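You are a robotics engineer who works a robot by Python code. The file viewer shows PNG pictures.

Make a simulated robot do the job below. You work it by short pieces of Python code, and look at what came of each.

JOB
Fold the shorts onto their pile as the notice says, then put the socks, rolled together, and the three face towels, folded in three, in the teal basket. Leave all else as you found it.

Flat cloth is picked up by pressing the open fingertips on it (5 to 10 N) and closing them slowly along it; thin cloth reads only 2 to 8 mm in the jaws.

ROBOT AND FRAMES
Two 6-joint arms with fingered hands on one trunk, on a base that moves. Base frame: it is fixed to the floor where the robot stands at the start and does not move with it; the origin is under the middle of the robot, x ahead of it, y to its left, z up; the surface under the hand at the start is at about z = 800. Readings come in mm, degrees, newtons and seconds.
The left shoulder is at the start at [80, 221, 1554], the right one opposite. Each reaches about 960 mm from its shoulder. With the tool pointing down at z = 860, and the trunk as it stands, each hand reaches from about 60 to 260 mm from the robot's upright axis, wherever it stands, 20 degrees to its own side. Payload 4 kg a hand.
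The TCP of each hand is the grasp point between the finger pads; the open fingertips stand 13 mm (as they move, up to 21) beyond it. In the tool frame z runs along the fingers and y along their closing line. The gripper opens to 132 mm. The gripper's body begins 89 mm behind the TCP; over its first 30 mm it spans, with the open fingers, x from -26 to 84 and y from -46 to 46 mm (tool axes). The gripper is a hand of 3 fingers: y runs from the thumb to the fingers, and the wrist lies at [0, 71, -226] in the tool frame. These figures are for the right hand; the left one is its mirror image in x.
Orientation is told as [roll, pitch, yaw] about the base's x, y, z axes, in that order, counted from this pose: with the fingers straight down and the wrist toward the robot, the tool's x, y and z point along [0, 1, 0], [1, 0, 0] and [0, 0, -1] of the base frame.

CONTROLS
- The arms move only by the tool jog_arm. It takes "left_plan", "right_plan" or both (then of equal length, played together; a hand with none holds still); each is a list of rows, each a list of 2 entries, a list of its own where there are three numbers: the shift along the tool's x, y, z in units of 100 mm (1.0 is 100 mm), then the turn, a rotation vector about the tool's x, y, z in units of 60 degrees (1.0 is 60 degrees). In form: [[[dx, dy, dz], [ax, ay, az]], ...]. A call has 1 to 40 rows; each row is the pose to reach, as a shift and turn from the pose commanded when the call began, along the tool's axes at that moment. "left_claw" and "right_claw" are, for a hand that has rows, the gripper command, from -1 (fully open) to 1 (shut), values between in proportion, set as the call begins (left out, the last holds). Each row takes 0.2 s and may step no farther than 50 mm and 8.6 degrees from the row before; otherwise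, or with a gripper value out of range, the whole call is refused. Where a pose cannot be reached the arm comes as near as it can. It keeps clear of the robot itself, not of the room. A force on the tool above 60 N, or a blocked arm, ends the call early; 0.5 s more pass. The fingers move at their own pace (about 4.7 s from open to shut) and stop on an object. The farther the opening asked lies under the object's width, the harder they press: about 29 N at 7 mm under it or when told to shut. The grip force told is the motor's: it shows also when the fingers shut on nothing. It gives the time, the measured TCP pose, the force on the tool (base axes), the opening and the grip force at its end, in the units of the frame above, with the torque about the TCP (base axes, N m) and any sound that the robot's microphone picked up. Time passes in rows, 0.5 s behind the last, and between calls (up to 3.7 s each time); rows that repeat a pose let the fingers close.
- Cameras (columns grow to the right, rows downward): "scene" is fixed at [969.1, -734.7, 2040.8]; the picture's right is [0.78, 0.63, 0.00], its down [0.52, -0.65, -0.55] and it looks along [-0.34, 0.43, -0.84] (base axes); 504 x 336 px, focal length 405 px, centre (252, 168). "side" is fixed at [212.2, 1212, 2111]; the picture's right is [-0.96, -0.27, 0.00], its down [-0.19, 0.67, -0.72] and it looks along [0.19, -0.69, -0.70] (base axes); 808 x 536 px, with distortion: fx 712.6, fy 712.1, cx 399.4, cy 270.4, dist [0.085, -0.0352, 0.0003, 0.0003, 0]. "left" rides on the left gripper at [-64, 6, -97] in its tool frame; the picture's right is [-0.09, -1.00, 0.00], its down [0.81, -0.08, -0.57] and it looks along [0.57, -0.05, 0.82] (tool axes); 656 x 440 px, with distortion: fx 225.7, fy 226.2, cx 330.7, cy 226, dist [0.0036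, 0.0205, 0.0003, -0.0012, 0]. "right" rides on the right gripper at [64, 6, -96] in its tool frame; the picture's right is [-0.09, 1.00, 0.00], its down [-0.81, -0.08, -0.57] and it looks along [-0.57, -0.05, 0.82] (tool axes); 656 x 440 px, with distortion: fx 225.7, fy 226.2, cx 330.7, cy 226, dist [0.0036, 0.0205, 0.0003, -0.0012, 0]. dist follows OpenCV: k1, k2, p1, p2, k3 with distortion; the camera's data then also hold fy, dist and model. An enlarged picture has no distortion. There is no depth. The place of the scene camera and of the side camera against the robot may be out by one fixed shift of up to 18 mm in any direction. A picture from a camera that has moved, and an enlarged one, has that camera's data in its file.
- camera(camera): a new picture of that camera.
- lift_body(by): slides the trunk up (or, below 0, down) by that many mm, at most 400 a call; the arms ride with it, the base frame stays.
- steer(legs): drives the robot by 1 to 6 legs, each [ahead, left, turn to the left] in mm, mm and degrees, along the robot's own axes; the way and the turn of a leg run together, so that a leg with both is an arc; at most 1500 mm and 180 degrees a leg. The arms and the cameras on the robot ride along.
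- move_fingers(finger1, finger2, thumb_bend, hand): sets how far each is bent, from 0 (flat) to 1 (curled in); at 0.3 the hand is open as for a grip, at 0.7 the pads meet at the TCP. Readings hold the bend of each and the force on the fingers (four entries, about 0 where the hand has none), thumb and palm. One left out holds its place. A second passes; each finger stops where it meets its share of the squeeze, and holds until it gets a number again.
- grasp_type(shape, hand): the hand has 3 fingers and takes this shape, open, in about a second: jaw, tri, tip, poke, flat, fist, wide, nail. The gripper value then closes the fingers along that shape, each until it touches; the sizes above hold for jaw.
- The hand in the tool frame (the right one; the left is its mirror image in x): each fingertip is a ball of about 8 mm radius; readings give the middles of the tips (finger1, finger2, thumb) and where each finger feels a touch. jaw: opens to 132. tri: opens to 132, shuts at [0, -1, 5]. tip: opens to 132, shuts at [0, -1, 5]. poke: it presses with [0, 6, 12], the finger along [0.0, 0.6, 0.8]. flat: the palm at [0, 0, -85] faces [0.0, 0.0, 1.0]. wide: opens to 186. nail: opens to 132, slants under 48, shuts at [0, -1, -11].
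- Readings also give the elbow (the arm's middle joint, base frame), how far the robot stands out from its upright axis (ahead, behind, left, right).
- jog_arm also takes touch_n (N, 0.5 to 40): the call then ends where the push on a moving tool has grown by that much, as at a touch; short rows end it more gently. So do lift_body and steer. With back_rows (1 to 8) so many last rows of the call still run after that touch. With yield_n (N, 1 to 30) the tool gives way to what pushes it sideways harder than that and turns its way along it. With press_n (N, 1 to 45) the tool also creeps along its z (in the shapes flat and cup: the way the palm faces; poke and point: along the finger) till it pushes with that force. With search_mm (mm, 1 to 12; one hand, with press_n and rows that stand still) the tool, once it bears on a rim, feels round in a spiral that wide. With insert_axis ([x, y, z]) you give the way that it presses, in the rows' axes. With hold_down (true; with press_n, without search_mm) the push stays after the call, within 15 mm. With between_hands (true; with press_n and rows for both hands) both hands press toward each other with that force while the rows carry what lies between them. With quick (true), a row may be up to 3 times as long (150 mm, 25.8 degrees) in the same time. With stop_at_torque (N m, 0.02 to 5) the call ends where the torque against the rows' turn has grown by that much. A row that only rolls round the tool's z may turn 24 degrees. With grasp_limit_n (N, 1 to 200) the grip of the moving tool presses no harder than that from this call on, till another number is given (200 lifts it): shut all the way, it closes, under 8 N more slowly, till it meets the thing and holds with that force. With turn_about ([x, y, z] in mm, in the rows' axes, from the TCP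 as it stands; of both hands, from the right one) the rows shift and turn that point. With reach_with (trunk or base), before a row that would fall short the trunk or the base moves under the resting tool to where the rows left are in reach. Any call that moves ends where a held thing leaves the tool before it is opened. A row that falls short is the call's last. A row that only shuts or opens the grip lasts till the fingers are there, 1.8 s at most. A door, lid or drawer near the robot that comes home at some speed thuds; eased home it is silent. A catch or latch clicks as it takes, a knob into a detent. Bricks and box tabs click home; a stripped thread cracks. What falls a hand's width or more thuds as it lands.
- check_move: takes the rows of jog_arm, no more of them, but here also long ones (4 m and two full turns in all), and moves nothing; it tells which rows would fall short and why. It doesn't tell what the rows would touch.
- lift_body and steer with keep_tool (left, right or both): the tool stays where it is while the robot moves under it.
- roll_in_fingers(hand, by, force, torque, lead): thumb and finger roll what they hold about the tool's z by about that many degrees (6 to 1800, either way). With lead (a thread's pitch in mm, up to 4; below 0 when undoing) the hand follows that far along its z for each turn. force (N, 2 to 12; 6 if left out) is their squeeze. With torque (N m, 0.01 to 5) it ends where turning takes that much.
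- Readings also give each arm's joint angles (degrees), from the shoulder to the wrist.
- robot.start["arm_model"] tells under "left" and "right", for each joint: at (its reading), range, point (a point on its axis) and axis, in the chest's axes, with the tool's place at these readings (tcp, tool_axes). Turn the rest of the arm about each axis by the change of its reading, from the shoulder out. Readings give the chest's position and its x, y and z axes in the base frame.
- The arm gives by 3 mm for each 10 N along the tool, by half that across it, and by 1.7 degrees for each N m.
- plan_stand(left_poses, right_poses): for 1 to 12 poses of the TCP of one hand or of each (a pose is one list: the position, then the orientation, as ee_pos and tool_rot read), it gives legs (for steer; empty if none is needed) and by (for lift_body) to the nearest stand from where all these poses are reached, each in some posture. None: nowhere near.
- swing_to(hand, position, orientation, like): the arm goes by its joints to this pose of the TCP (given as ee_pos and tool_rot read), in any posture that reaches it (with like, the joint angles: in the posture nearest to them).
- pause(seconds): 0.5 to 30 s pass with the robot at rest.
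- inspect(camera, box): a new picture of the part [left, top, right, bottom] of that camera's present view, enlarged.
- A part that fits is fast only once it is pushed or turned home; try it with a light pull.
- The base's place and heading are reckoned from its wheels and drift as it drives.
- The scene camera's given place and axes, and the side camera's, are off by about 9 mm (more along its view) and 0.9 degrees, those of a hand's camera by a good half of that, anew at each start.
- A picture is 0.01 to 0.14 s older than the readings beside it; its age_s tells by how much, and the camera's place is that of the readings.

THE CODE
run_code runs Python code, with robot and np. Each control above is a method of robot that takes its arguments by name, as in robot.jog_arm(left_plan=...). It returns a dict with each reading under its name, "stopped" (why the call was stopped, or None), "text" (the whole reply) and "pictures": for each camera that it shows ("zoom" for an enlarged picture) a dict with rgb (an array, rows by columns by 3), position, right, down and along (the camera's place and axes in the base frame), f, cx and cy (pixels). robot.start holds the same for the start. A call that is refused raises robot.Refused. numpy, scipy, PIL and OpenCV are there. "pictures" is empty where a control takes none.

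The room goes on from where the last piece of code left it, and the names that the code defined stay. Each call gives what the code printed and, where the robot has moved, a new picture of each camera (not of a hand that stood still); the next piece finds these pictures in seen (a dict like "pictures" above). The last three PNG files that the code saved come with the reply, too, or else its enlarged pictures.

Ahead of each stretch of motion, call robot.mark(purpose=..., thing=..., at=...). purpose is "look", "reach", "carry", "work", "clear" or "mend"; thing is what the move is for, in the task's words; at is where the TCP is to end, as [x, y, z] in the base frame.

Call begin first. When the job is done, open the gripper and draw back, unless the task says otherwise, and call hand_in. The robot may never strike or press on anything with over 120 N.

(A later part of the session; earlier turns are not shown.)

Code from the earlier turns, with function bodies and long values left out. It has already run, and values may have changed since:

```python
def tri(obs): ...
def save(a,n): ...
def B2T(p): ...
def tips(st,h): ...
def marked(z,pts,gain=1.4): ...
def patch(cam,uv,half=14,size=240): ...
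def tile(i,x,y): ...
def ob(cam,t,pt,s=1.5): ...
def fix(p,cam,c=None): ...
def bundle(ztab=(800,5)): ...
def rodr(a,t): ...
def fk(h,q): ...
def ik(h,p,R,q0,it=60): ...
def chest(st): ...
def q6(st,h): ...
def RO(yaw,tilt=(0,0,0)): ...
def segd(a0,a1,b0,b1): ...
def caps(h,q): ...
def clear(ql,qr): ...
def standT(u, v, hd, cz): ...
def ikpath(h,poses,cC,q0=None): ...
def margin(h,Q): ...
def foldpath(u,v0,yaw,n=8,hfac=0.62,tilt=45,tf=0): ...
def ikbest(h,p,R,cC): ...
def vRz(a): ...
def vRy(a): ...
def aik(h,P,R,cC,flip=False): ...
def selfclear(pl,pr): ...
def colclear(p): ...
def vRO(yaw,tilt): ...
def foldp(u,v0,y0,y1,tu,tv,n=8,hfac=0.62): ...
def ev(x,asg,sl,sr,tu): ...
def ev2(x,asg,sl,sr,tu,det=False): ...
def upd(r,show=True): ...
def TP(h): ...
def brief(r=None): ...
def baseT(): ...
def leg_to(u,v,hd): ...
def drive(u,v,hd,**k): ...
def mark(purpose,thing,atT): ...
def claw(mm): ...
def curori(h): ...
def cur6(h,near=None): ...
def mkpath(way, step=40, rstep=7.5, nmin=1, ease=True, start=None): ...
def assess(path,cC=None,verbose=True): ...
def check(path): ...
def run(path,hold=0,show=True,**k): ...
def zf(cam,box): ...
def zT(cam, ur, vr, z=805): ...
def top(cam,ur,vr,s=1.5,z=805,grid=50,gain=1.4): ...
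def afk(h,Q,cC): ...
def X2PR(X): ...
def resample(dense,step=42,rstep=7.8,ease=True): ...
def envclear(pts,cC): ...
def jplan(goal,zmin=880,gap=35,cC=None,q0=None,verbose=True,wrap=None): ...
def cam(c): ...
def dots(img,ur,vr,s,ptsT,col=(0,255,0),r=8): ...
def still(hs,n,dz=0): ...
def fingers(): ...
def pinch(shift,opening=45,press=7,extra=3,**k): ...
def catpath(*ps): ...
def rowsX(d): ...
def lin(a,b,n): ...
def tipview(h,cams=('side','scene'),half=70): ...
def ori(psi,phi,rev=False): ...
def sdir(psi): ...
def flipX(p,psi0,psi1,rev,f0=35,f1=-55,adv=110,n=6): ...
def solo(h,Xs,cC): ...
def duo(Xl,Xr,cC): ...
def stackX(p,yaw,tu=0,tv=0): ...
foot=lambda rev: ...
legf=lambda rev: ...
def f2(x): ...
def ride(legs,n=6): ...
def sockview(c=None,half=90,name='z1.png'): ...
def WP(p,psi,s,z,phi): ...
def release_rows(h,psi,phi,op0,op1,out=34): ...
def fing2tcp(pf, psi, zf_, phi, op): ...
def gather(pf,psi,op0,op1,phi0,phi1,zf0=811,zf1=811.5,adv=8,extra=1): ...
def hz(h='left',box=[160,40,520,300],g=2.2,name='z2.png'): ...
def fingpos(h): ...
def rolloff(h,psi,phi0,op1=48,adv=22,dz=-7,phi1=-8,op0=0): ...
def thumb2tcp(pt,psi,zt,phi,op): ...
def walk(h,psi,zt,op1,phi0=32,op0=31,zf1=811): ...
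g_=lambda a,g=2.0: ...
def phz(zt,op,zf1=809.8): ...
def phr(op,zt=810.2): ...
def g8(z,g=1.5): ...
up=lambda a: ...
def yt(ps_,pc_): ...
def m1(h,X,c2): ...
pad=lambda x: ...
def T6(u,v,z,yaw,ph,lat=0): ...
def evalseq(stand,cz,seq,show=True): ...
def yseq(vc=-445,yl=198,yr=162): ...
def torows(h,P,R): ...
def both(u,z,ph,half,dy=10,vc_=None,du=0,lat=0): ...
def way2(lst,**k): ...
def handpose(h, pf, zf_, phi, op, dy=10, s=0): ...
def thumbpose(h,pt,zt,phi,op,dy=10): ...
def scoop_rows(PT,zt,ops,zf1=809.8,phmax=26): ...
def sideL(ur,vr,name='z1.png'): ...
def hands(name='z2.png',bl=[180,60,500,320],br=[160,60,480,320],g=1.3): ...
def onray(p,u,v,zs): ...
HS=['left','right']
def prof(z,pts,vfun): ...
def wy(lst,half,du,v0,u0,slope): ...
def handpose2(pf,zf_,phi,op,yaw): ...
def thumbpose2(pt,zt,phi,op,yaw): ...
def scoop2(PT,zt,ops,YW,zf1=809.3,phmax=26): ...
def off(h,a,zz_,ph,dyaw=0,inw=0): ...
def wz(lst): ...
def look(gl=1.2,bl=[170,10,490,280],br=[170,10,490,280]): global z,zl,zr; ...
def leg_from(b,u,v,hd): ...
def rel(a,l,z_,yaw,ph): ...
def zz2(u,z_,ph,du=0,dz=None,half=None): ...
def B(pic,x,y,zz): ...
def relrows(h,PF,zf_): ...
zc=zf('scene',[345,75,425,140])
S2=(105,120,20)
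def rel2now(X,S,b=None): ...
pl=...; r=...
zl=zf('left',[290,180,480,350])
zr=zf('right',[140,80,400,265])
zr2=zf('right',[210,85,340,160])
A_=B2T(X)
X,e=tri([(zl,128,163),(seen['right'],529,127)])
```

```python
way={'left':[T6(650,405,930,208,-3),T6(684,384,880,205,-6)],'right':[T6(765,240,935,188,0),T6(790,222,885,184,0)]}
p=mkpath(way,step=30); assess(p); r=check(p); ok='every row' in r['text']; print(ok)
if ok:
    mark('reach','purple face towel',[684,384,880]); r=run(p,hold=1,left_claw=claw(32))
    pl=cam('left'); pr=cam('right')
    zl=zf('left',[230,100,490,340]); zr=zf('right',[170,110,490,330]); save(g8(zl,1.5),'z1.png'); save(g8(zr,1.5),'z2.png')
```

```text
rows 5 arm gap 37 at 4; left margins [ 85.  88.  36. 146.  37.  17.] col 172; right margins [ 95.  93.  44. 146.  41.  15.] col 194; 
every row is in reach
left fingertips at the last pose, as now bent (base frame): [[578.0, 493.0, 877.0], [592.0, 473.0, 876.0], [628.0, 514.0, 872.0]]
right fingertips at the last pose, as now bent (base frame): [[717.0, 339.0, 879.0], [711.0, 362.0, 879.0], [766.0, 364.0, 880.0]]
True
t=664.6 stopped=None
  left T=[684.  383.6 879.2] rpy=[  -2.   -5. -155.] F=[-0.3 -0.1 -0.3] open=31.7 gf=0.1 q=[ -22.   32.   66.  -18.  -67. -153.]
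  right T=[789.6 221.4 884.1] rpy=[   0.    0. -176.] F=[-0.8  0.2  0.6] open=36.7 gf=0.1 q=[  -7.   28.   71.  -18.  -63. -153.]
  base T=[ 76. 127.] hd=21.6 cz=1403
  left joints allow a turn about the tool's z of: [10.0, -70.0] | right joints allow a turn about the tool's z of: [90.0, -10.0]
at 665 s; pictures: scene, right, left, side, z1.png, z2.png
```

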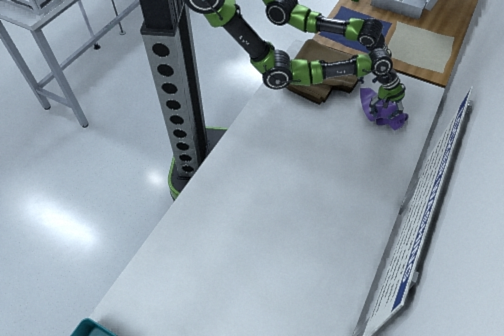

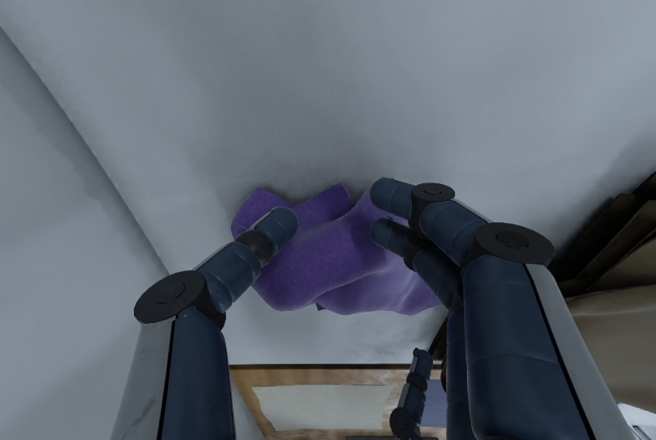

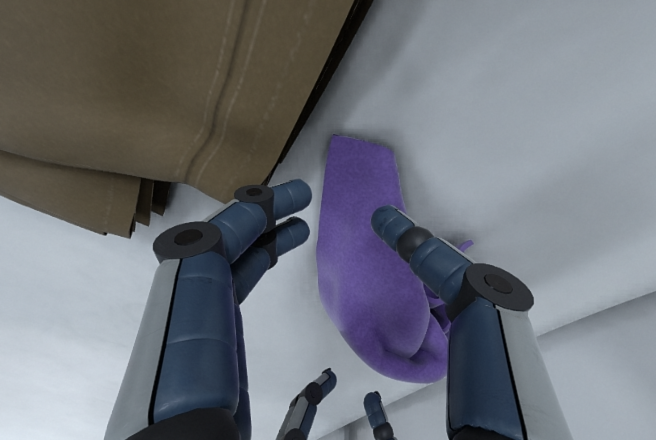

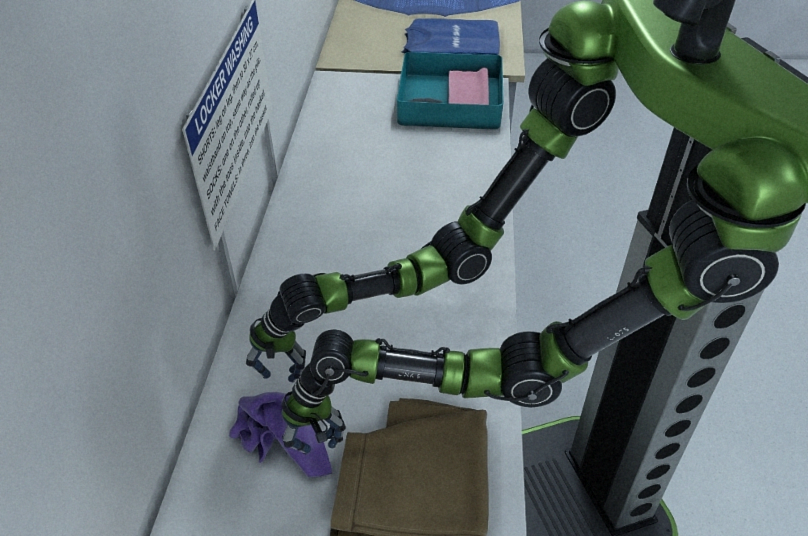

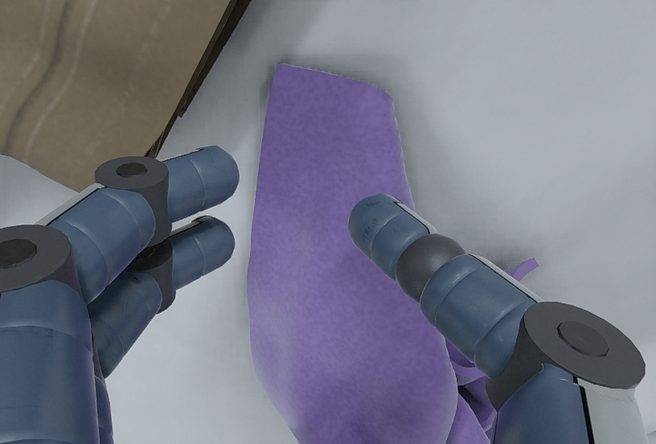

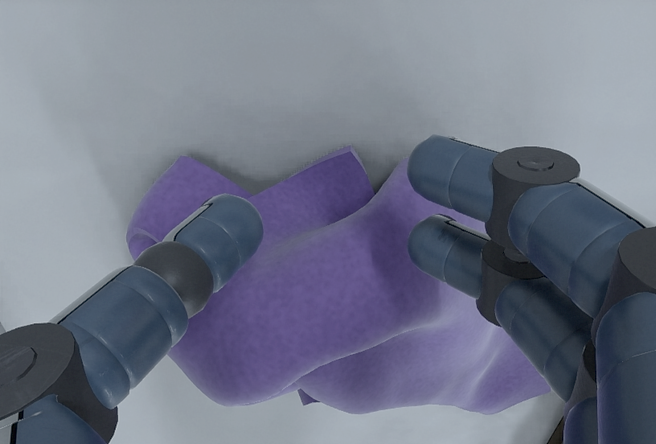

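```python
zr3=zf('right',[270,165,400,255]); zl3=zf('left',[250,100,430,230]); save(g8(zr3,1.9),'z1.png'); save(g8(zl3,1.5),'z2.png')
X,e=tri([(zr2,338,119),(zr,352,147)]); print('B',B2T(X).round(1),e)
for x,y in [(278,64),(388,95),(262,130),(253,220),(247,285),(410,200)]: print((x,y),B(zl,x,y,805),B(zl,x,y,815))
print('pile edge',[B(zl,x,y,845) for x,y in [(232,0),(195,70),(152,150)]])
```

```text
B [782.9 234.5 807. ] [0.5280874300275166, 0.5280874300274567]
(278, 64) [659. 403. 805.] [658. 405. 815.]
(388, 95) [702. 415. 805.] [700. 416. 815.]
(262, 130) [666. 376. 805.] [666. 380. 815.]
(253, 220) [684. 334. 805.] [683. 340. 815.]
(247, 285) [701. 297. 805.] [698. 305. 815.]
(410, 200) [740. 383. 805.] [735. 386. 815.]
pile edge [array([638., 419., 845.]), array([636., 396., 845.]), array([634., 364., 845.])]
at 665 s; pictures: z1.png, z2.png
```

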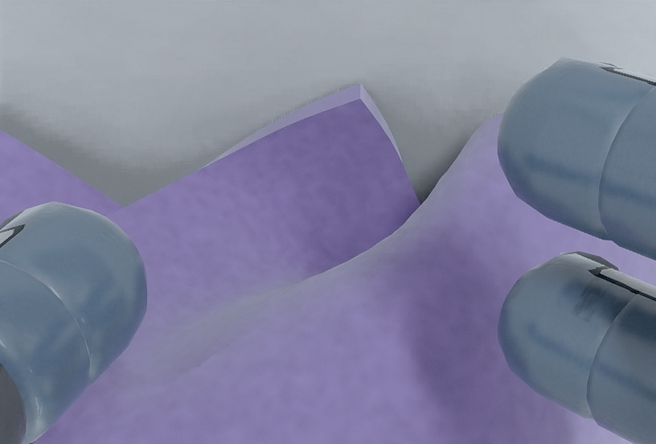

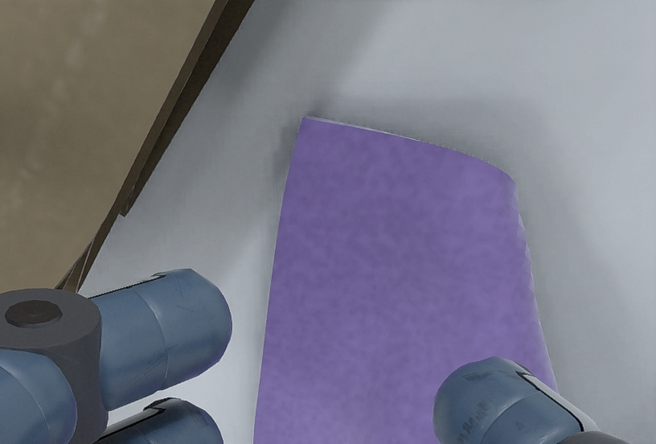

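```python
ph0=phz(810.8,36,809.8); print(ph0)
Wl=np.array([thumbpose2((698,386),850,-11,36,203),thumbpose2((698,386),828,-15,36,202),thumbpose2((698,386),815,-16,36,201),thumbpose2((698,386),810.8,-16,36,201),thumbpose2((704,385.5),810.8,-11,36,201),thumbpose2((710,385),810.8,-5,36,201),thumbpose2((714,384.5),810.8,ph0,36,201)])
p={'left':X2PR(Wl)}
evalseq(tuple(baseT()),1403,[('%d'%i,w,cur6('right',184)) for i,w in enumerate(Wl)])
r=check(p); ok='every row' in r['text']; print(ok)
```

```text
1.0914141843095944
0        L  18(J6) R  19(J6) gap  28 col 201 env  41 [ -23.   34.   58.  -17.  -67. -154.] [  -7.   28.   71.  -18.  -63. -153.]
1        L  17(J3) R  19(J6) gap  27 col 203 env  20 [ -23.   38.   48.  -16.  -64. -155.] [  -7.   28.   71.  -18.  -63. -153.]
2        L  13(J3) R  19(J6) gap  30 col 203 env   8 [ -23.   40.   42.  -16.  -61. -155.] [  -7.   28.   71.  -18.  -63. -153.]
3        L  12(J3) R  19(J6) gap  32 col 203 env   3 [ -23.   40.   41.  -16.  -60. -155.] [  -7.   28.   71.  -18.  -63. -153.]
4        L  17(J3) R  19(J6) gap  38 col 203 env   1 [ -23.   36.   48.  -16.  -58. -154.] [  -7.   28.   71.  -18.  -63. -153.]
5        L  20(J6) R  19(J6) gap  48 col 196 env  -1 [ -23.   32.   54.  -17.  -54. -152.] [  -7.   28.   71.  -18.  -63. -153.]
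6        L  22(J6) R  19(J6) gap  61 col 185 env  -4 [ -23.   28.   59.  -19.  -50. -150.] [  -7.   28.   71.  -18.  -63. -153.]
every row is in reach
left fingertips at the last pose, as now bent (base frame): [[587.0, 488.0, 809.0], [599.0, 468.0, 809.0], [635.0, 504.0, 811.0]]
True
at 665 s; pictures: scene, side
```

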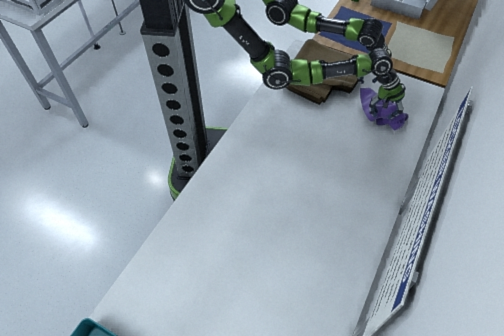

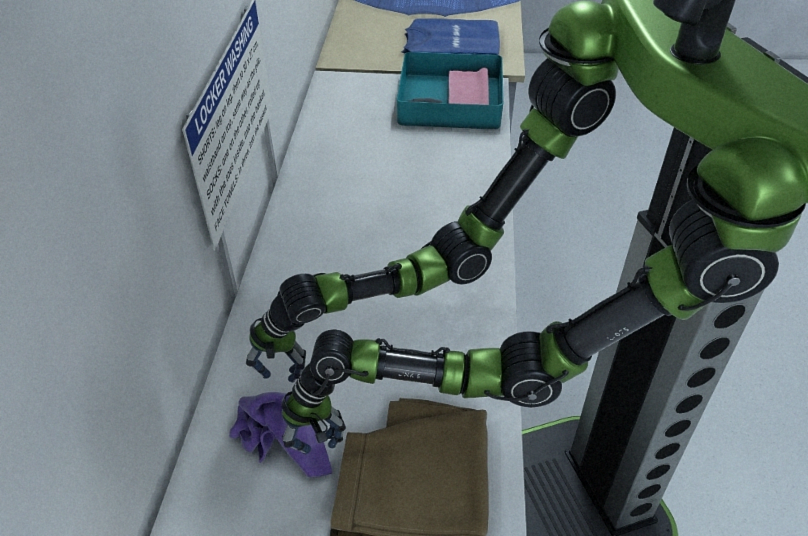

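```python
mark('reach','purple face towel',Wl[-1,:3])
r=run(p,hold=2,left_claw=claw(36)); fingers()
zl=zf('left',[230,120,450,300]); save(g8(zl,1.5),'z1.png'); zr=zf('right',[170,110,490,330]); save(g8(zr,1.5),'z2.png')
```

```text
t=666.5 stopped=None
  left T=[689.5 375.3 816. ] rpy=[   0.    1. -159.] F=[-1.2 -0.6  4.4] open=36.9 gf=0.0 q=[ -23.   28.   60.  -19.  -50. -151.]
  right T=[789.3 221.3 884.4] rpy=[   0.    0. -176.] F=[-0.   0.4  0.2] open=36.7 gf=0.1 q=[  -7.   28.   71.  -18.  -63. -153.]
  base T=[ 76. 127.] hd=21.6 cz=1404
  left joints allow a turn about the tool's z of: [10.0, -70.0]
left tips [[662.0, 377.0, 811.0], [670.0, 355.0, 810.0], [715.0, 385.0, 813.0]] ff [0.0, 0.0, 0.0, 0.0, 0.0, 0.0]
right tips [[764.0, 208.0, 879.0], [763.0, 231.0, 880.0], [817.0, 224.0, 881.0]] ff [0.0, 0.0, 0.1, 0.0, 0.0, 0.0]
at 667 s; pictures: scene, left, side, z1.png, z2.png
```

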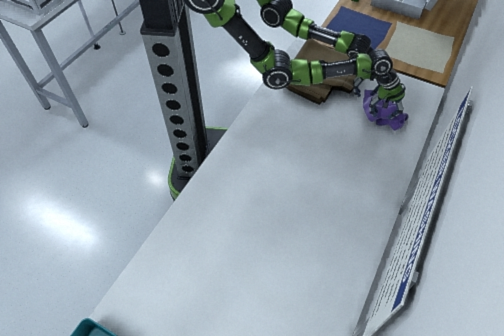

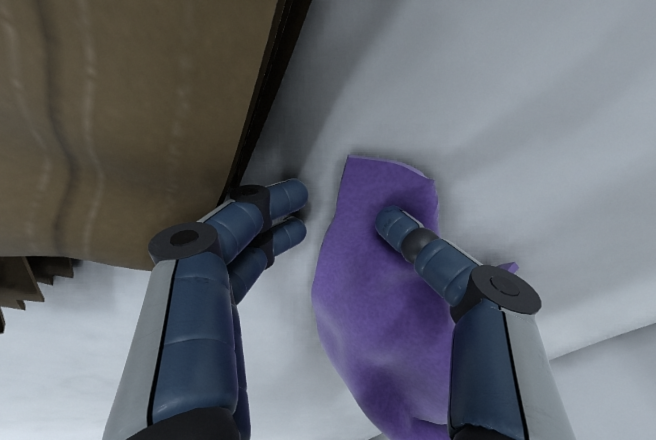

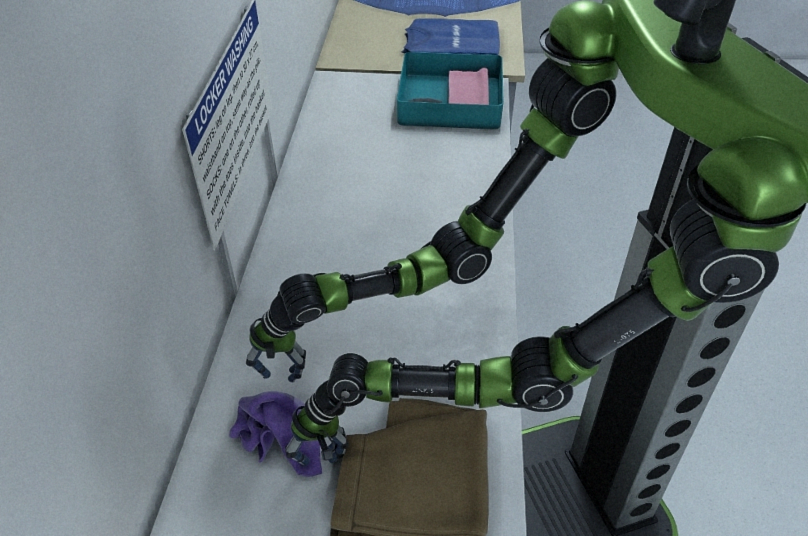

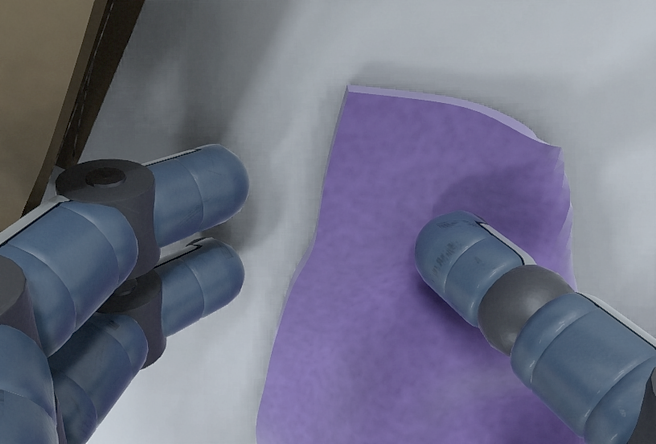

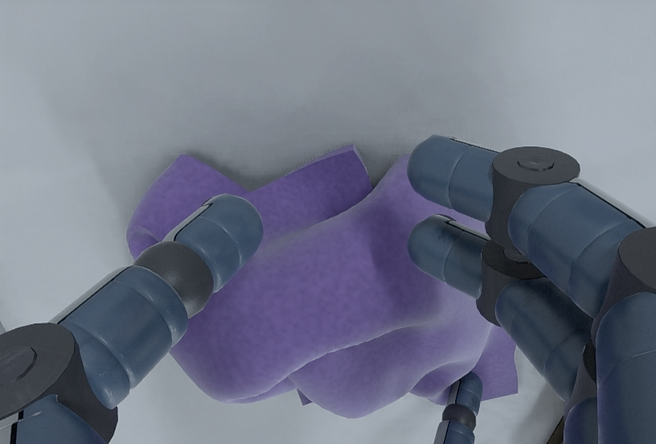

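```python
for x,y in [(349,90),(315,240),(270,350),(480,115)]: print(B(zl,x,y,806))
ops=[32,26,21,15,10,5,2]; phs=np.linspace(0.8,2,len(ops))
Wc=np.array([thumbpose2((714.5,384.7),809.9,ph,o,201) for ph,o in zip(phs,ops)])
mark('reach','purple face towel',Wc[-1,:3])
r=run({'left':X2PR(Wc)},hold=3,left_claw=1); fingers()
zl=zf('left',[230,120,450,300]); save(g8(zl,1.5),'z1.png')
```

```text
[677. 404. 806.]
[687. 370. 806.]
[692. 334. 806.]
[703. 411. 806.]
t=669.0 stopped=None
  left T=[707.5 381.3 815.4] rpy=[   1.    2. -159.] F=[0.6 0.5 6.2] open=0.0 gf=28.9 q=[ -22.   31.   55.  -18.  -47. -151.]
  right T=[789.8 221.5 884.3] rpy=[   0.    0. -176.] F=[-0.4  0.3  0.4] open=36.7 gf=0.0 q=[  -7.   29.   71.  -18.  -63. -153.]
  base T=[ 76. 127.] hd=21.6 cz=1403
  left joints allow a turn about the tool's z of: [10.0, -60.0]
left tips [[700.0, 390.0, 809.0], [709.0, 368.0, 810.0], [716.0, 384.0, 813.0]] ff [0.0, 0.0, 0.0, 0.0, 0.0, 0.0]
right tips [[765.0, 208.0, 879.0], [763.0, 232.0, 879.0], [818.0, 224.0, 881.0]] ff [0.1, 0.0, 0.1, 0.0, 0.1, 0.1]
at 669 s; pictures: scene, left, side, z1.png
```

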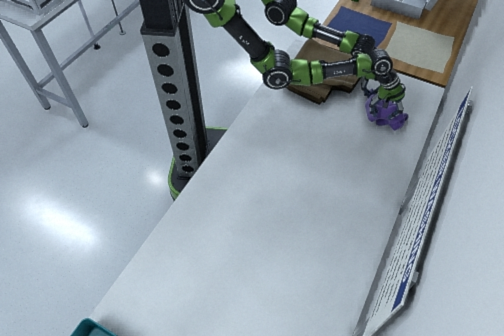

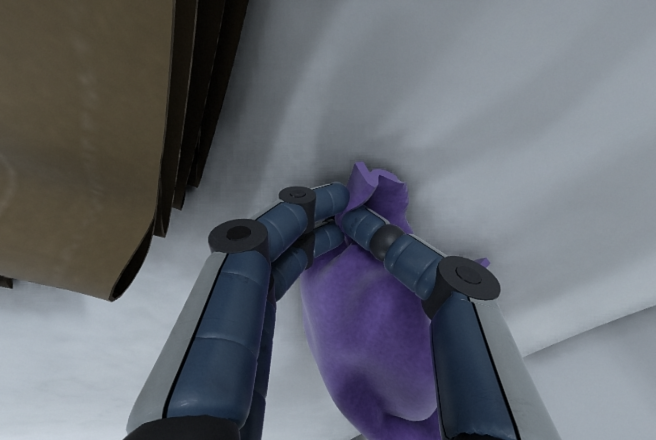

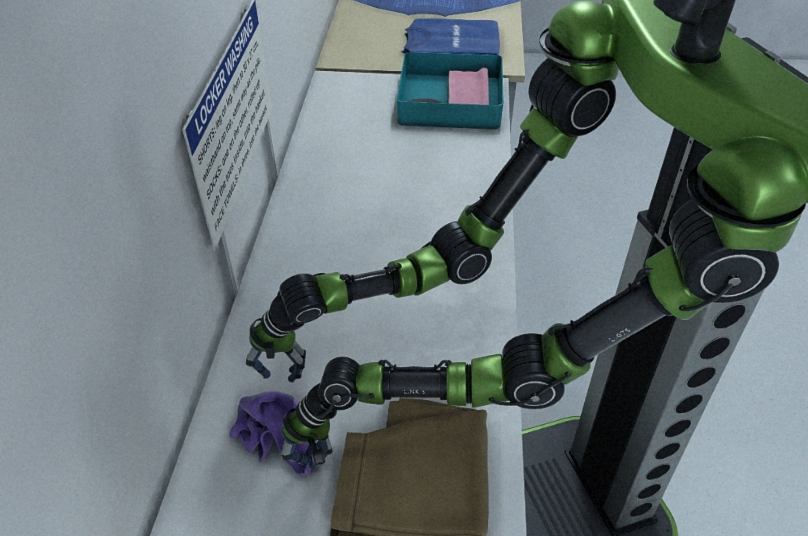

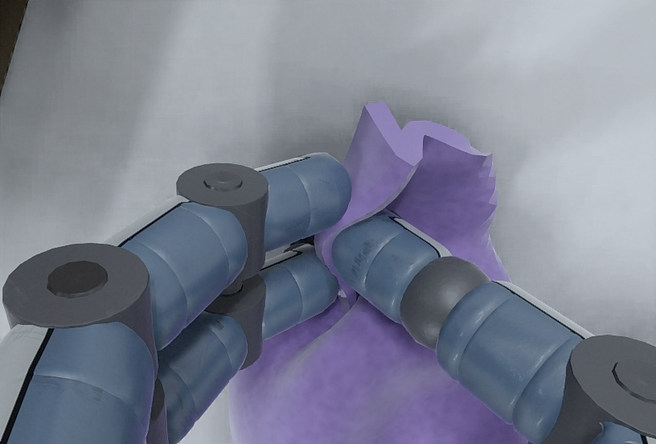

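```python
way={'left':[T6(706,386,840,201,2),T6(698,415,902,203,3)]}
p=mkpath(way,step=18); mark('carry','purple face towel',[698,415,902])
r=run(p,hold=2); 
zl=zf('left',[200,120,500,400]); save(g8(zl,1.5),'z1.png'); zr=zf('right',[170,110,490,360]); save(g8(zr,1.5),'z2.png'); zc=zf('scene',[340,60,430,145]); save(g8(zc,1.4),'z3.png')
```

```text
t=670.9 stopped=None
  left T=[696.6 414.8 898.2] rpy=[   1.    2. -157.] F=[-0.4 -0.3 -0.7] open=0.0 gf=28.7 q=[ -19.   28.   74.  -14.  -62. -158.]
  right T=[789.7 221.5 884.2] rpy=[   0.    0. -176.] F=[-0.3  0.7  0. ] open=36.7 gf=0.0 q=[  -7.   28.   71.  -18.  -63. -153.]
  base T=[ 76. 127.] hd=21.6 cz=1403
  left joints allow a turn about the tool's z of: [10.0, -110.0]
at 671 s; pictures: scene, left, side, z1.png, z2.png, z3.png
```

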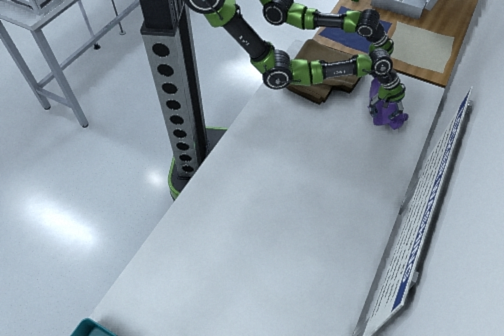

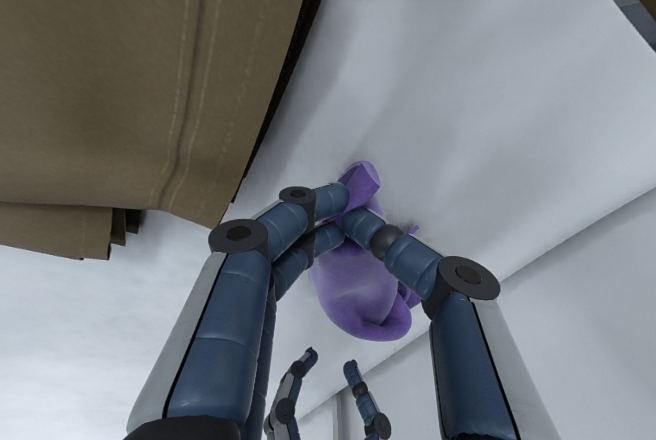

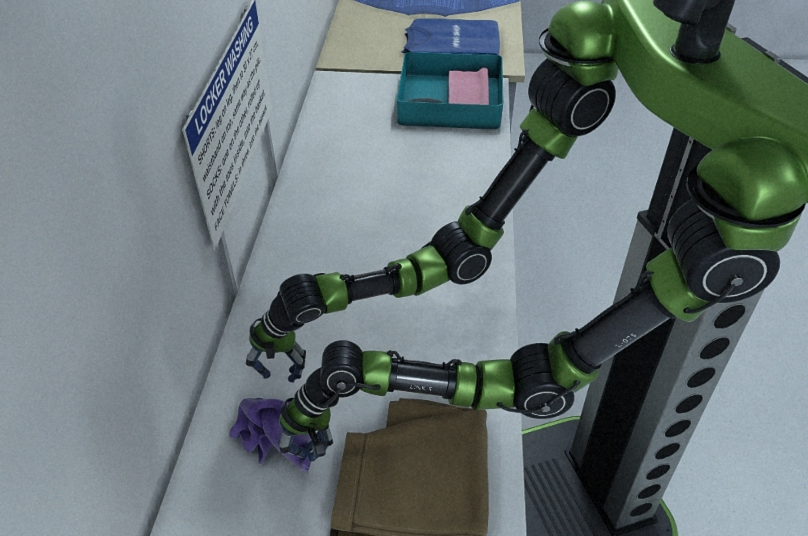

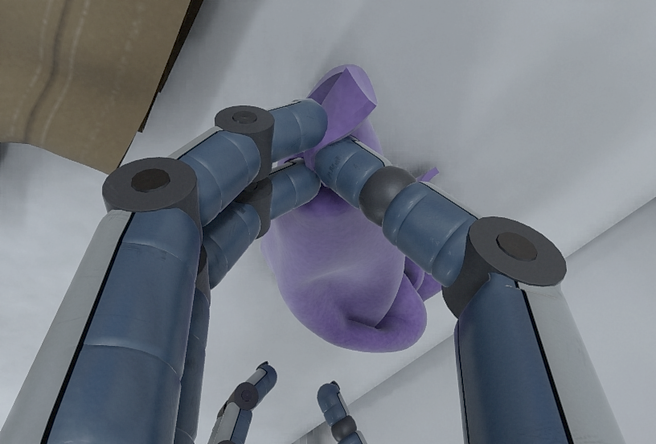

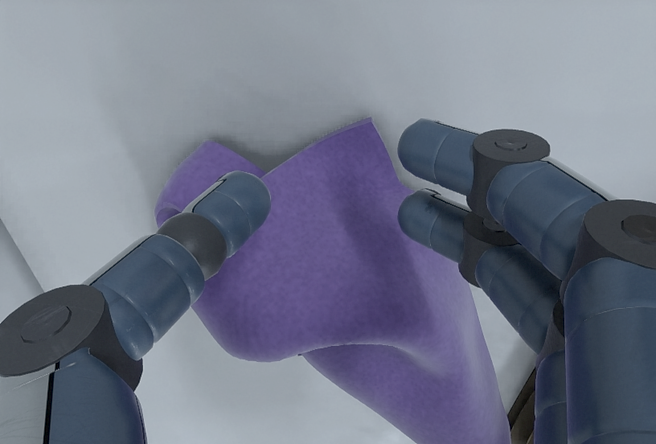

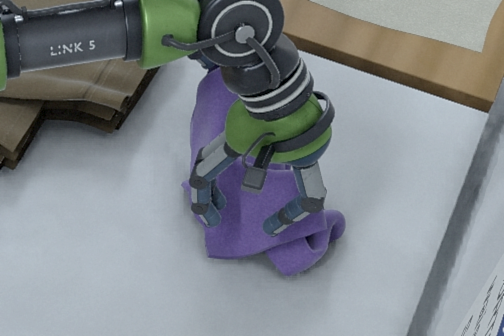

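```python
zr3=zf('right',[270,160,420,270]); save(g8(zr3,1.8),'z1.png')
for x,y in [(372,119),(385,150),(400,182),(410,193),(330,137),(300,153),(268,172)]: print((x,y),B(zr,x,y,806),B(zr,x,y,820))
def Bo(x,y,zz): return B(zc,x,y,zz)+[33,-18,0]
for x,y in [(208,259),(207,235),(240,258),(265,252),(183,185)]: print('scene',(x,y),Bo(x,y,806),Bo(x,y,820))
save(np.hstack([top('right',(720,880),(200,360),3.5,808,grid=20),top('scene',(687,847),(218,378),3.5,808,grid=20)]),'z2.png')
```

```text
(372, 119) [772. 230. 806.] [774. 224. 820.]
(385, 150) [765. 246. 806.] [767. 239. 820.]
(400, 182) [757. 264. 806.] [759. 255. 820.]
(410, 193) [751. 271. 806.] [754. 261. 820.]
(330, 137) [791. 238. 806.] [791. 232. 820.]
(300, 153) [806. 246. 806.] [805. 239. 820.]
(268, 172) [823. 257. 806.] [820. 248. 820.]
scene (208, 259) [777. 230. 806.] [778. 217. 820.]
scene (207, 235) [766. 260. 806.] [767. 247. 820.]
scene (240, 258) [805. 246. 806.] [805. 233. 820.]
scene (265, 252) [824. 266. 806.] [824. 252. 820.]
scene (183, 185) [722. 313. 806.] [724. 299. 820.]
at 671 s; pictures: z1.png, z2.png
```

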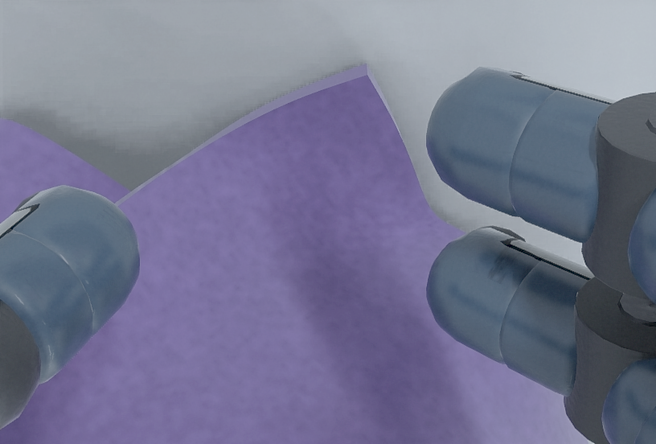

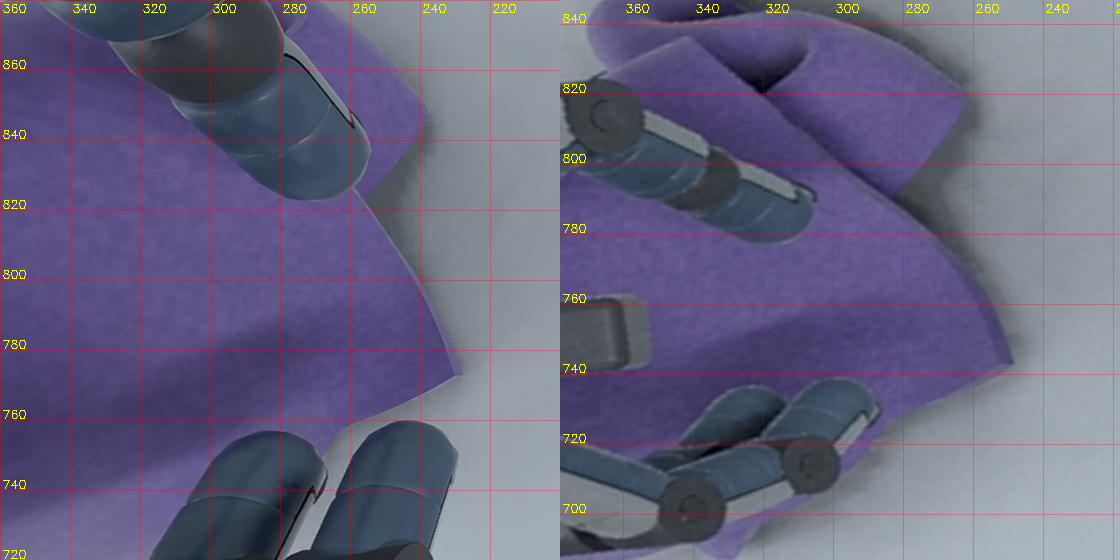

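```python
yw=196
tb=thumbpose2((789,263),810.8,ph0,36,yw)
way={'right':[thumbpose2((797,247),860,-2,36,191),thumbpose2((790,262),830,-2,36,195),tb]}
p=mkpath(way,step=14)
evalseq(tuple(baseT()),1403,[('%d'%i,cur6('left',203),w) for i,w in enumerate(way['right'])])
r=check(p); ok='every row' in r['text']; print(ok)
if ok:
    mark('reach','purple face towel',tb[:3]); r=run(p,hold=2); fingers()
    zr=zf('right',[230,120,450,300]); save(g8(zr,1.6),'z2.png')
```

```text
0        L  15(J6) R  14(J6) gap  64 col 190 env  47 [ -19.   28.   73.  -15.  -61. -157.] [  -9.   28.   69.  -13.  -61. -158.]
1        L  15(J6) R  12(J6) gap  61 col 190 env  17 [ -19.   28.   73.  -15.  -61. -157.] [ -10.   28.   64.  -12.  -55. -160.]
2        L  15(J6) R  13(J6) gap  63 col 190 env  -4 [ -19.   28.   73.  -15.  -61. -157.] [ -10.   26.   62.  -14.  -49. -159.]
every row is in reach
right fingertips at the last pose, as now bent (base frame): [[689.0, 364.0, 809.0], [679.0, 386.0, 809.0], [732.0, 398.0, 811.0]]
True
t=672.8 stopped=None
  left T=[696.2 414.6 898.3] rpy=[   1.    2. -157.] F=[-0.7 -0.4 -1. ] open=0.0 gf=29.2 q=[ -19.   28.   73.  -14.  -62. -158.]
  right T=[763.8 256.3 815.9] rpy=[   0.    1. -164.] F=[-0.5 -0.   3. ] open=36.9 gf=0.0 q=[ -10.   26.   63.  -14.  -50. -159.]
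  base T=[ 76. 127.] hd=21.6 cz=1404
  right joints allow a turn about the tool's z of: [80.0, -10.0]
left tips [[688.0, 423.0, 892.0], [698.0, 401.0, 893.0], [704.0, 418.0, 896.0]] ff [0.0, 0.0, 0.0, 0.0, 0.0, 0.1]
right tips [[742.0, 238.0, 810.0], [736.0, 261.0, 811.0], [791.0, 265.0, 813.0]] ff [0.1, 0.0, 0.0, 0.1, 0.1, 0.0]
at 673 s; pictures: scene, right, side, z2.png
```

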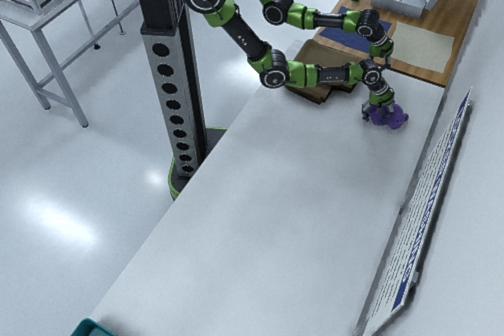

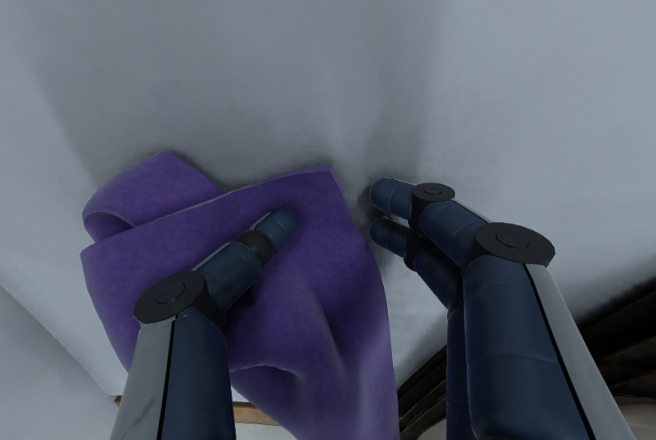

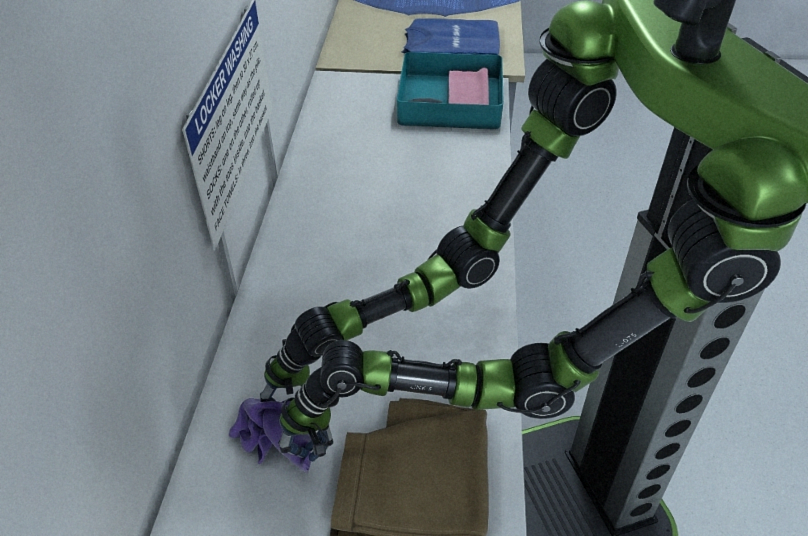

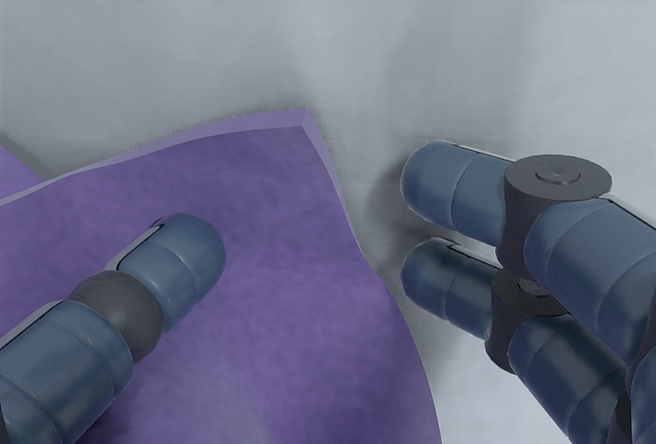

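```python
for x,y in [(305,124),(340,205),(365,258),(190,142)]: print(B(zr,x,y,807))
Wc=np.array([thumbpose2((789.5,263.5),809.7,ph,o,yw) for ph,o in zip(phs,ops)])
mark('reach','purple face towel',Wc[-1,:3])
r=run({'right':X2PR(Wc)},hold=3,right_claw=1); fingers()
zr=zf('right',[230,120,450,300]); save(g8(zr,1.8),'z2.png')
```

```text
[770. 232. 807.]
[759. 248. 807.]
[751. 261. 807.]
[792. 240. 807.]
t=675.3 stopped=None
  left T=[696.3 414.8 898.4] rpy=[   1.    2. -157.] F=[-0.4 -0.3 -1. ] open=0.0 gf=29.1 q=[ -19.   28.   73.  -14.  -62. -158.]
  right T=[780.9 261.8 814.9] rpy=[   1.    2. -164.] F=[ 0.1 -0.   5.6] open=0.0 gf=28.9 q=[ -10.   30.   57.  -15.  -47. -158.]
  base T=[ 76. 127.] hd=21.6 cz=1403
  right joints allow a turn about the tool's z of: [60.0, -10.0]
left tips [[688.0, 423.0, 892.0], [698.0, 402.0, 893.0], [704.0, 418.0, 896.0]] ff [0.0, 0.0, 0.0, 0.0, 0.0, 0.1]
right tips [[779.0, 248.0, 810.0], [773.0, 272.0, 810.0], [790.0, 265.0, 812.0]] ff [0.0, 0.0, 0.0, 0.0, 0.0, 0.0]
at 675 s; pictures: scene, right, side, z2.png
```

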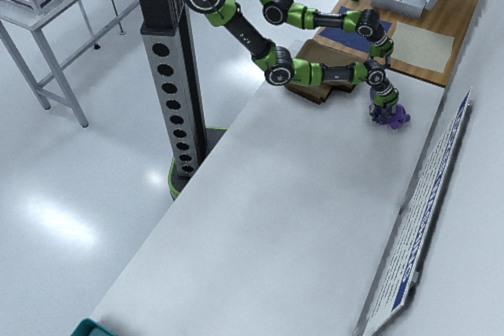

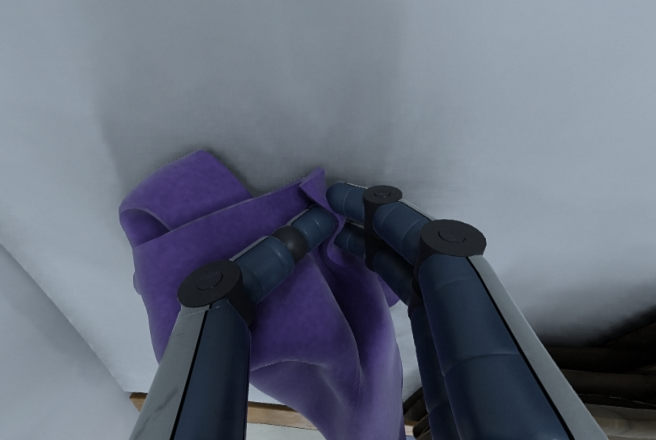

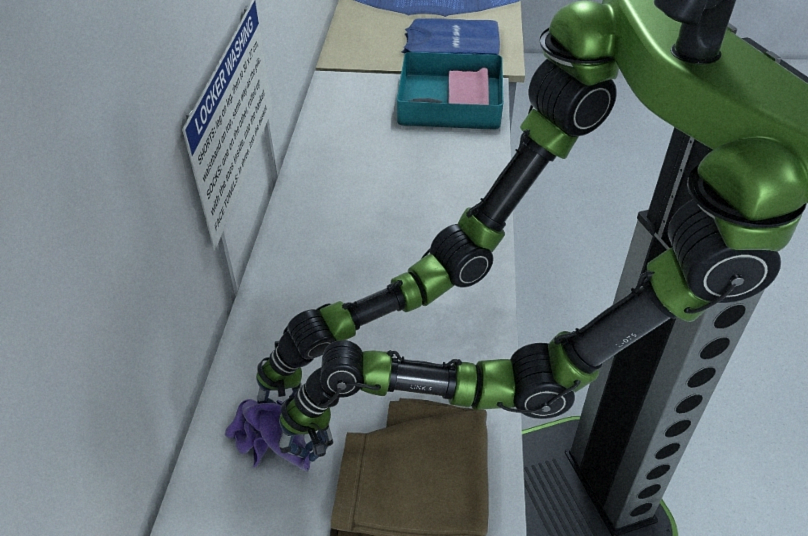

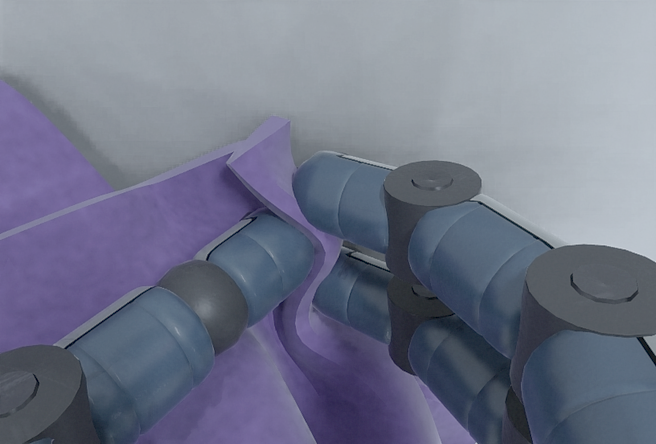

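```python
def relboth(a,b,z_,ph,half,dy=9,turn=0,dz=0):
    bs=baseT(); out=[]
    for s in (1,-1):
        X=np.array(T6(0,s*half,z_+s*dz,180+s*dy,ph),float)
        X=rel2now(X,(0,0,0),(a,b,turn)); X=rel2now(X,(0,0,0),bs); out.append(X)
    return out
for h in HS: print(rel2now(cur6(h,200),baseT(),(0,0,0)).round(0))
L=[relboth(692,-42,1085,4,98,dy=5,turn=4,dz=22),relboth(680,-30,1160,10,104,dy=8,turn=1,dz=4),relboth(650,-18,1240,16,105,dy=9),relboth(590,-6,1285,18,105.5),relboth(528,0,1298,18,105.5)]
evalseq(tuple(baseT()),1573,[(str(i),*l) for i,l in enumerate(L)])
print(np.round(L,0))
```

```text
[683.  39. 898. 181.  -1.  -2.]
[ 705. -134.  815.  174.   -1.   -2.]
0        L  21(J6) R   3(J6) gap  69 col 191 env 181 [ -19.   28.   79.  -20.  -68. -151.] [  -9.   25.   76.   -8.  -58. -169.]
1        L  18(J6) R  10(J6) gap  68 col 183 env 201 [ -18.   25.   92.  -21.  -71. -154.] [ -11.   23.   94.  -14.  -69. -162.]
2        L  14(J6) R  11(J6) gap  68 col 176 env 234 [ -18.   23.  108.  -21.  -78. -158.] [ -14.   21.  110.  -18.  -78. -161.]
3        L  11(J6) R  10(J6) gap  69 col 163 env 285 [ -19.   19.  123.  -22.  -87. -161.] [ -18.   18.  124.  -21.  -87. -162.]
4        L  10(J6) R  10(J6) gap  69 col 146 env 336 [ -22.   14.  135.  -24.  -94. -162.] [ -22.   14.  135.  -24.  -94. -162.]
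[[[ 692.  431. 1107.  211.    2.   -4.]
  [ 777.  254. 1063.  201.    2.   -4.]]

 [[ 679.  446. 1164.  211.    4.   -9.]
  [ 759.  253. 1156.  195.    4.   -9.]]

 [[ 648.  447. 1240.  211.    6.  -15.]
  [ 725.  252. 1240.  193.    6.  -15.]]

 [[ 588.  437. 1285.  211.    7.  -17.]
  [ 665.  241. 1285.  193.    7.  -17.]]

 [[ 528.  420. 1298.  211.    7.  -17.]
  [ 606.  223. 1298.  193.    7.  -17.]]]
at 675 s; pictures: none, as the robot has not moved
```

```python
L[0]=relboth(692,-42,1085,4,98,dy=8,turn=0,dz=22)
mark('carry','purple face towel',L[-1][0][:3])
r=upd(robot.lift_body(by=170))
if not r['stopped']:
    way={'left':[l[0] for l in L],'right':[l[1] for l in L]}
    p=mkpath(way,step=32); assess(p); r=check(p); ok='every row' in r['text']; print(ok)
    if ok:
        r=run(p,hold=2)
        zs=zf('side',[230,200,520,460]); zc=zf('scene',[260,0,440,140]); save(g8(zs,1.4),'z1.png'); save(g8(zc,1.4),'z2.png')
```

```text
t=678.2 stopped=None
  left T=[ 696.9  415.  1067.4] rpy=[   1.    2. -157.] F=[-0.4 -0.2 -0.8] open=0.0 gf=29.0 q=[ -19.   28.   74.  -14.  -62. -158.]
  right T=[781.2 260.9 981.1] rpy=[   1.    2. -164.] F=[-0.6 -0.2  0.5] open=0.0 gf=28.7 q=[ -10.   30.   57.  -15.  -47. -158.]
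  base T=[ 76. 127.] hd=21.6 cz=1573
rows 13 arm gap 62 at 2; left margins [ 86.  80.  13. 140.  22.  10.] col 148; right margins [ 85.  80.  13. 140.  22.  10.] col 148; 
every row is in reach
left fingertips at the last pose, as now bent (base frame): [[436.0, 512.0, 1292.0], [452.0, 494.0, 1292.0], [452.0, 511.0, 1298.0]]
right fingertips at the last pose, as now bent (base frame): [[558.0, 314.0, 1292.0], [548.0, 336.0, 1293.0], [565.0, 329.0, 1298.0]]
True
t=681.8 stopped=None
  left T=[ 526.8  419.  1298.2] rpy=[   3.   18. -149.] F=[ 0.6 -2.7 -1.1] open=0.0 gf=29.3 q=[ -22.   14.  135.  -24.  -94. -162.]
  right T=[ 604.   223.8 1299.1] rpy=[  -3.   18. -168.] F=[-1.4  2.6 -0.6] open=0.0 gf=29.4 q=[ -22.   14.  135.  -24.  -94. -162.]
  base T=[ 76. 127.] hd=21.6 cz=1573
  left joints allow a turn about the tool's z of: [10.0, -50.0] | right joints allow a turn about the tool's z of: [50.0, -10.0]
at 682 s; pictures: scene, right, left, side, z1.png, z2.png
```

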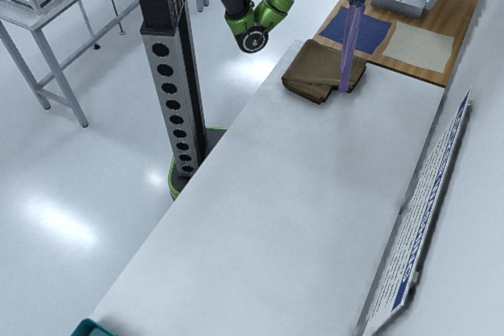

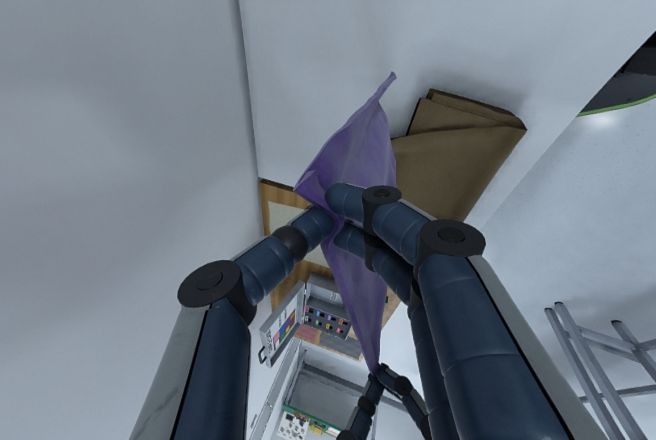

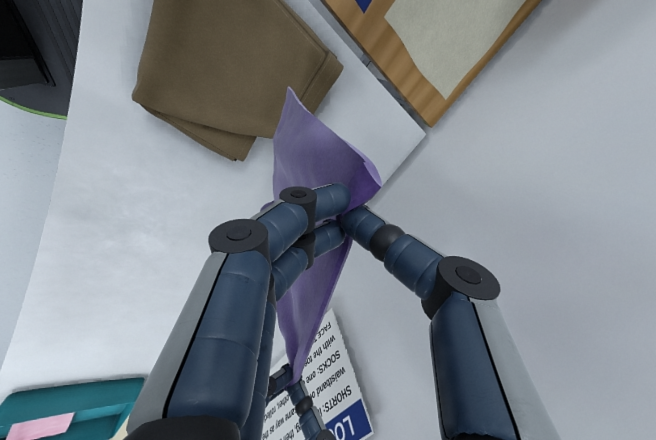

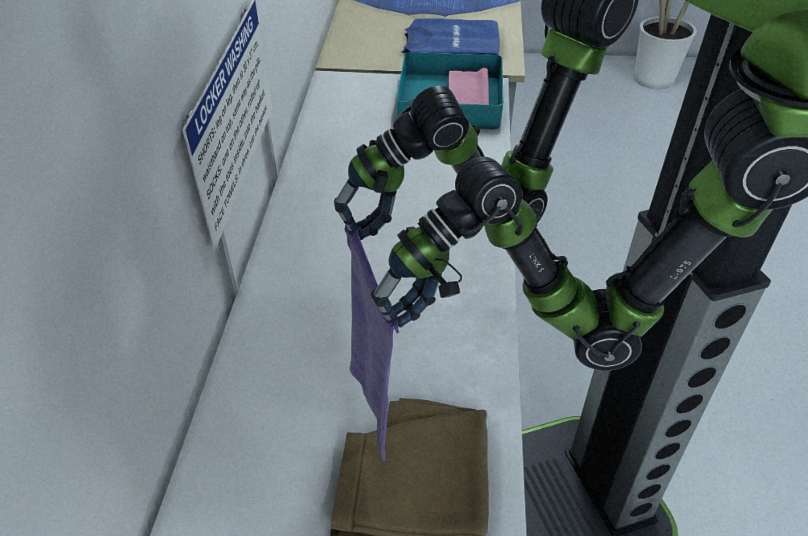

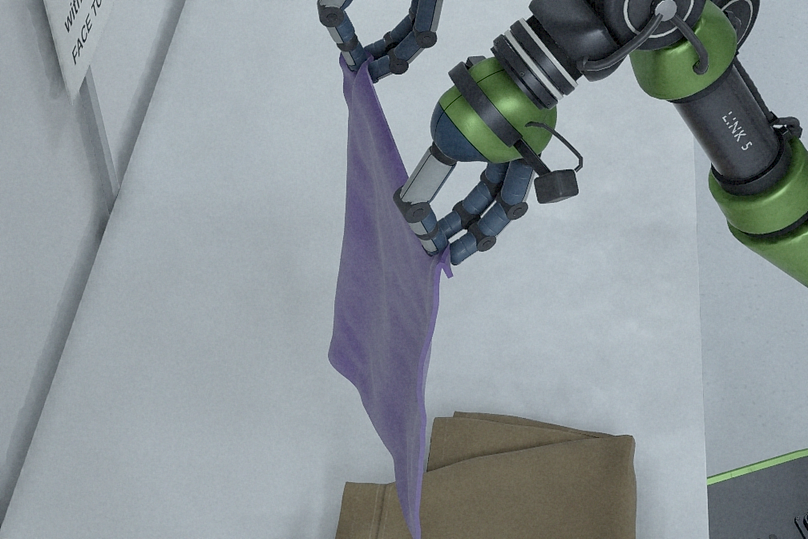

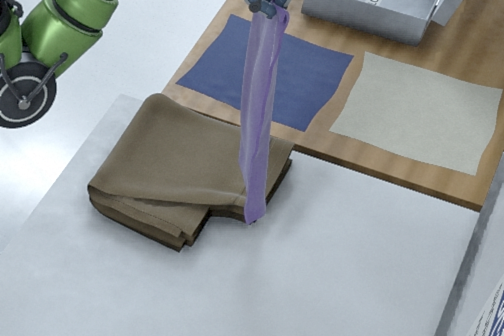

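```python
zl=zf('left',[230,70,450,400]); zr=zf('right',[240,60,460,390]); zs=zf('side',[325,215,425,470]); save(g8(zl,1.5),'z1.png'); save(g8(zr,1.6),'z2.png'); save(g8(zs,1.4),'z3.png')
```

```text
at 687 s; pictures: z1.png, z2.png, z3.png
```

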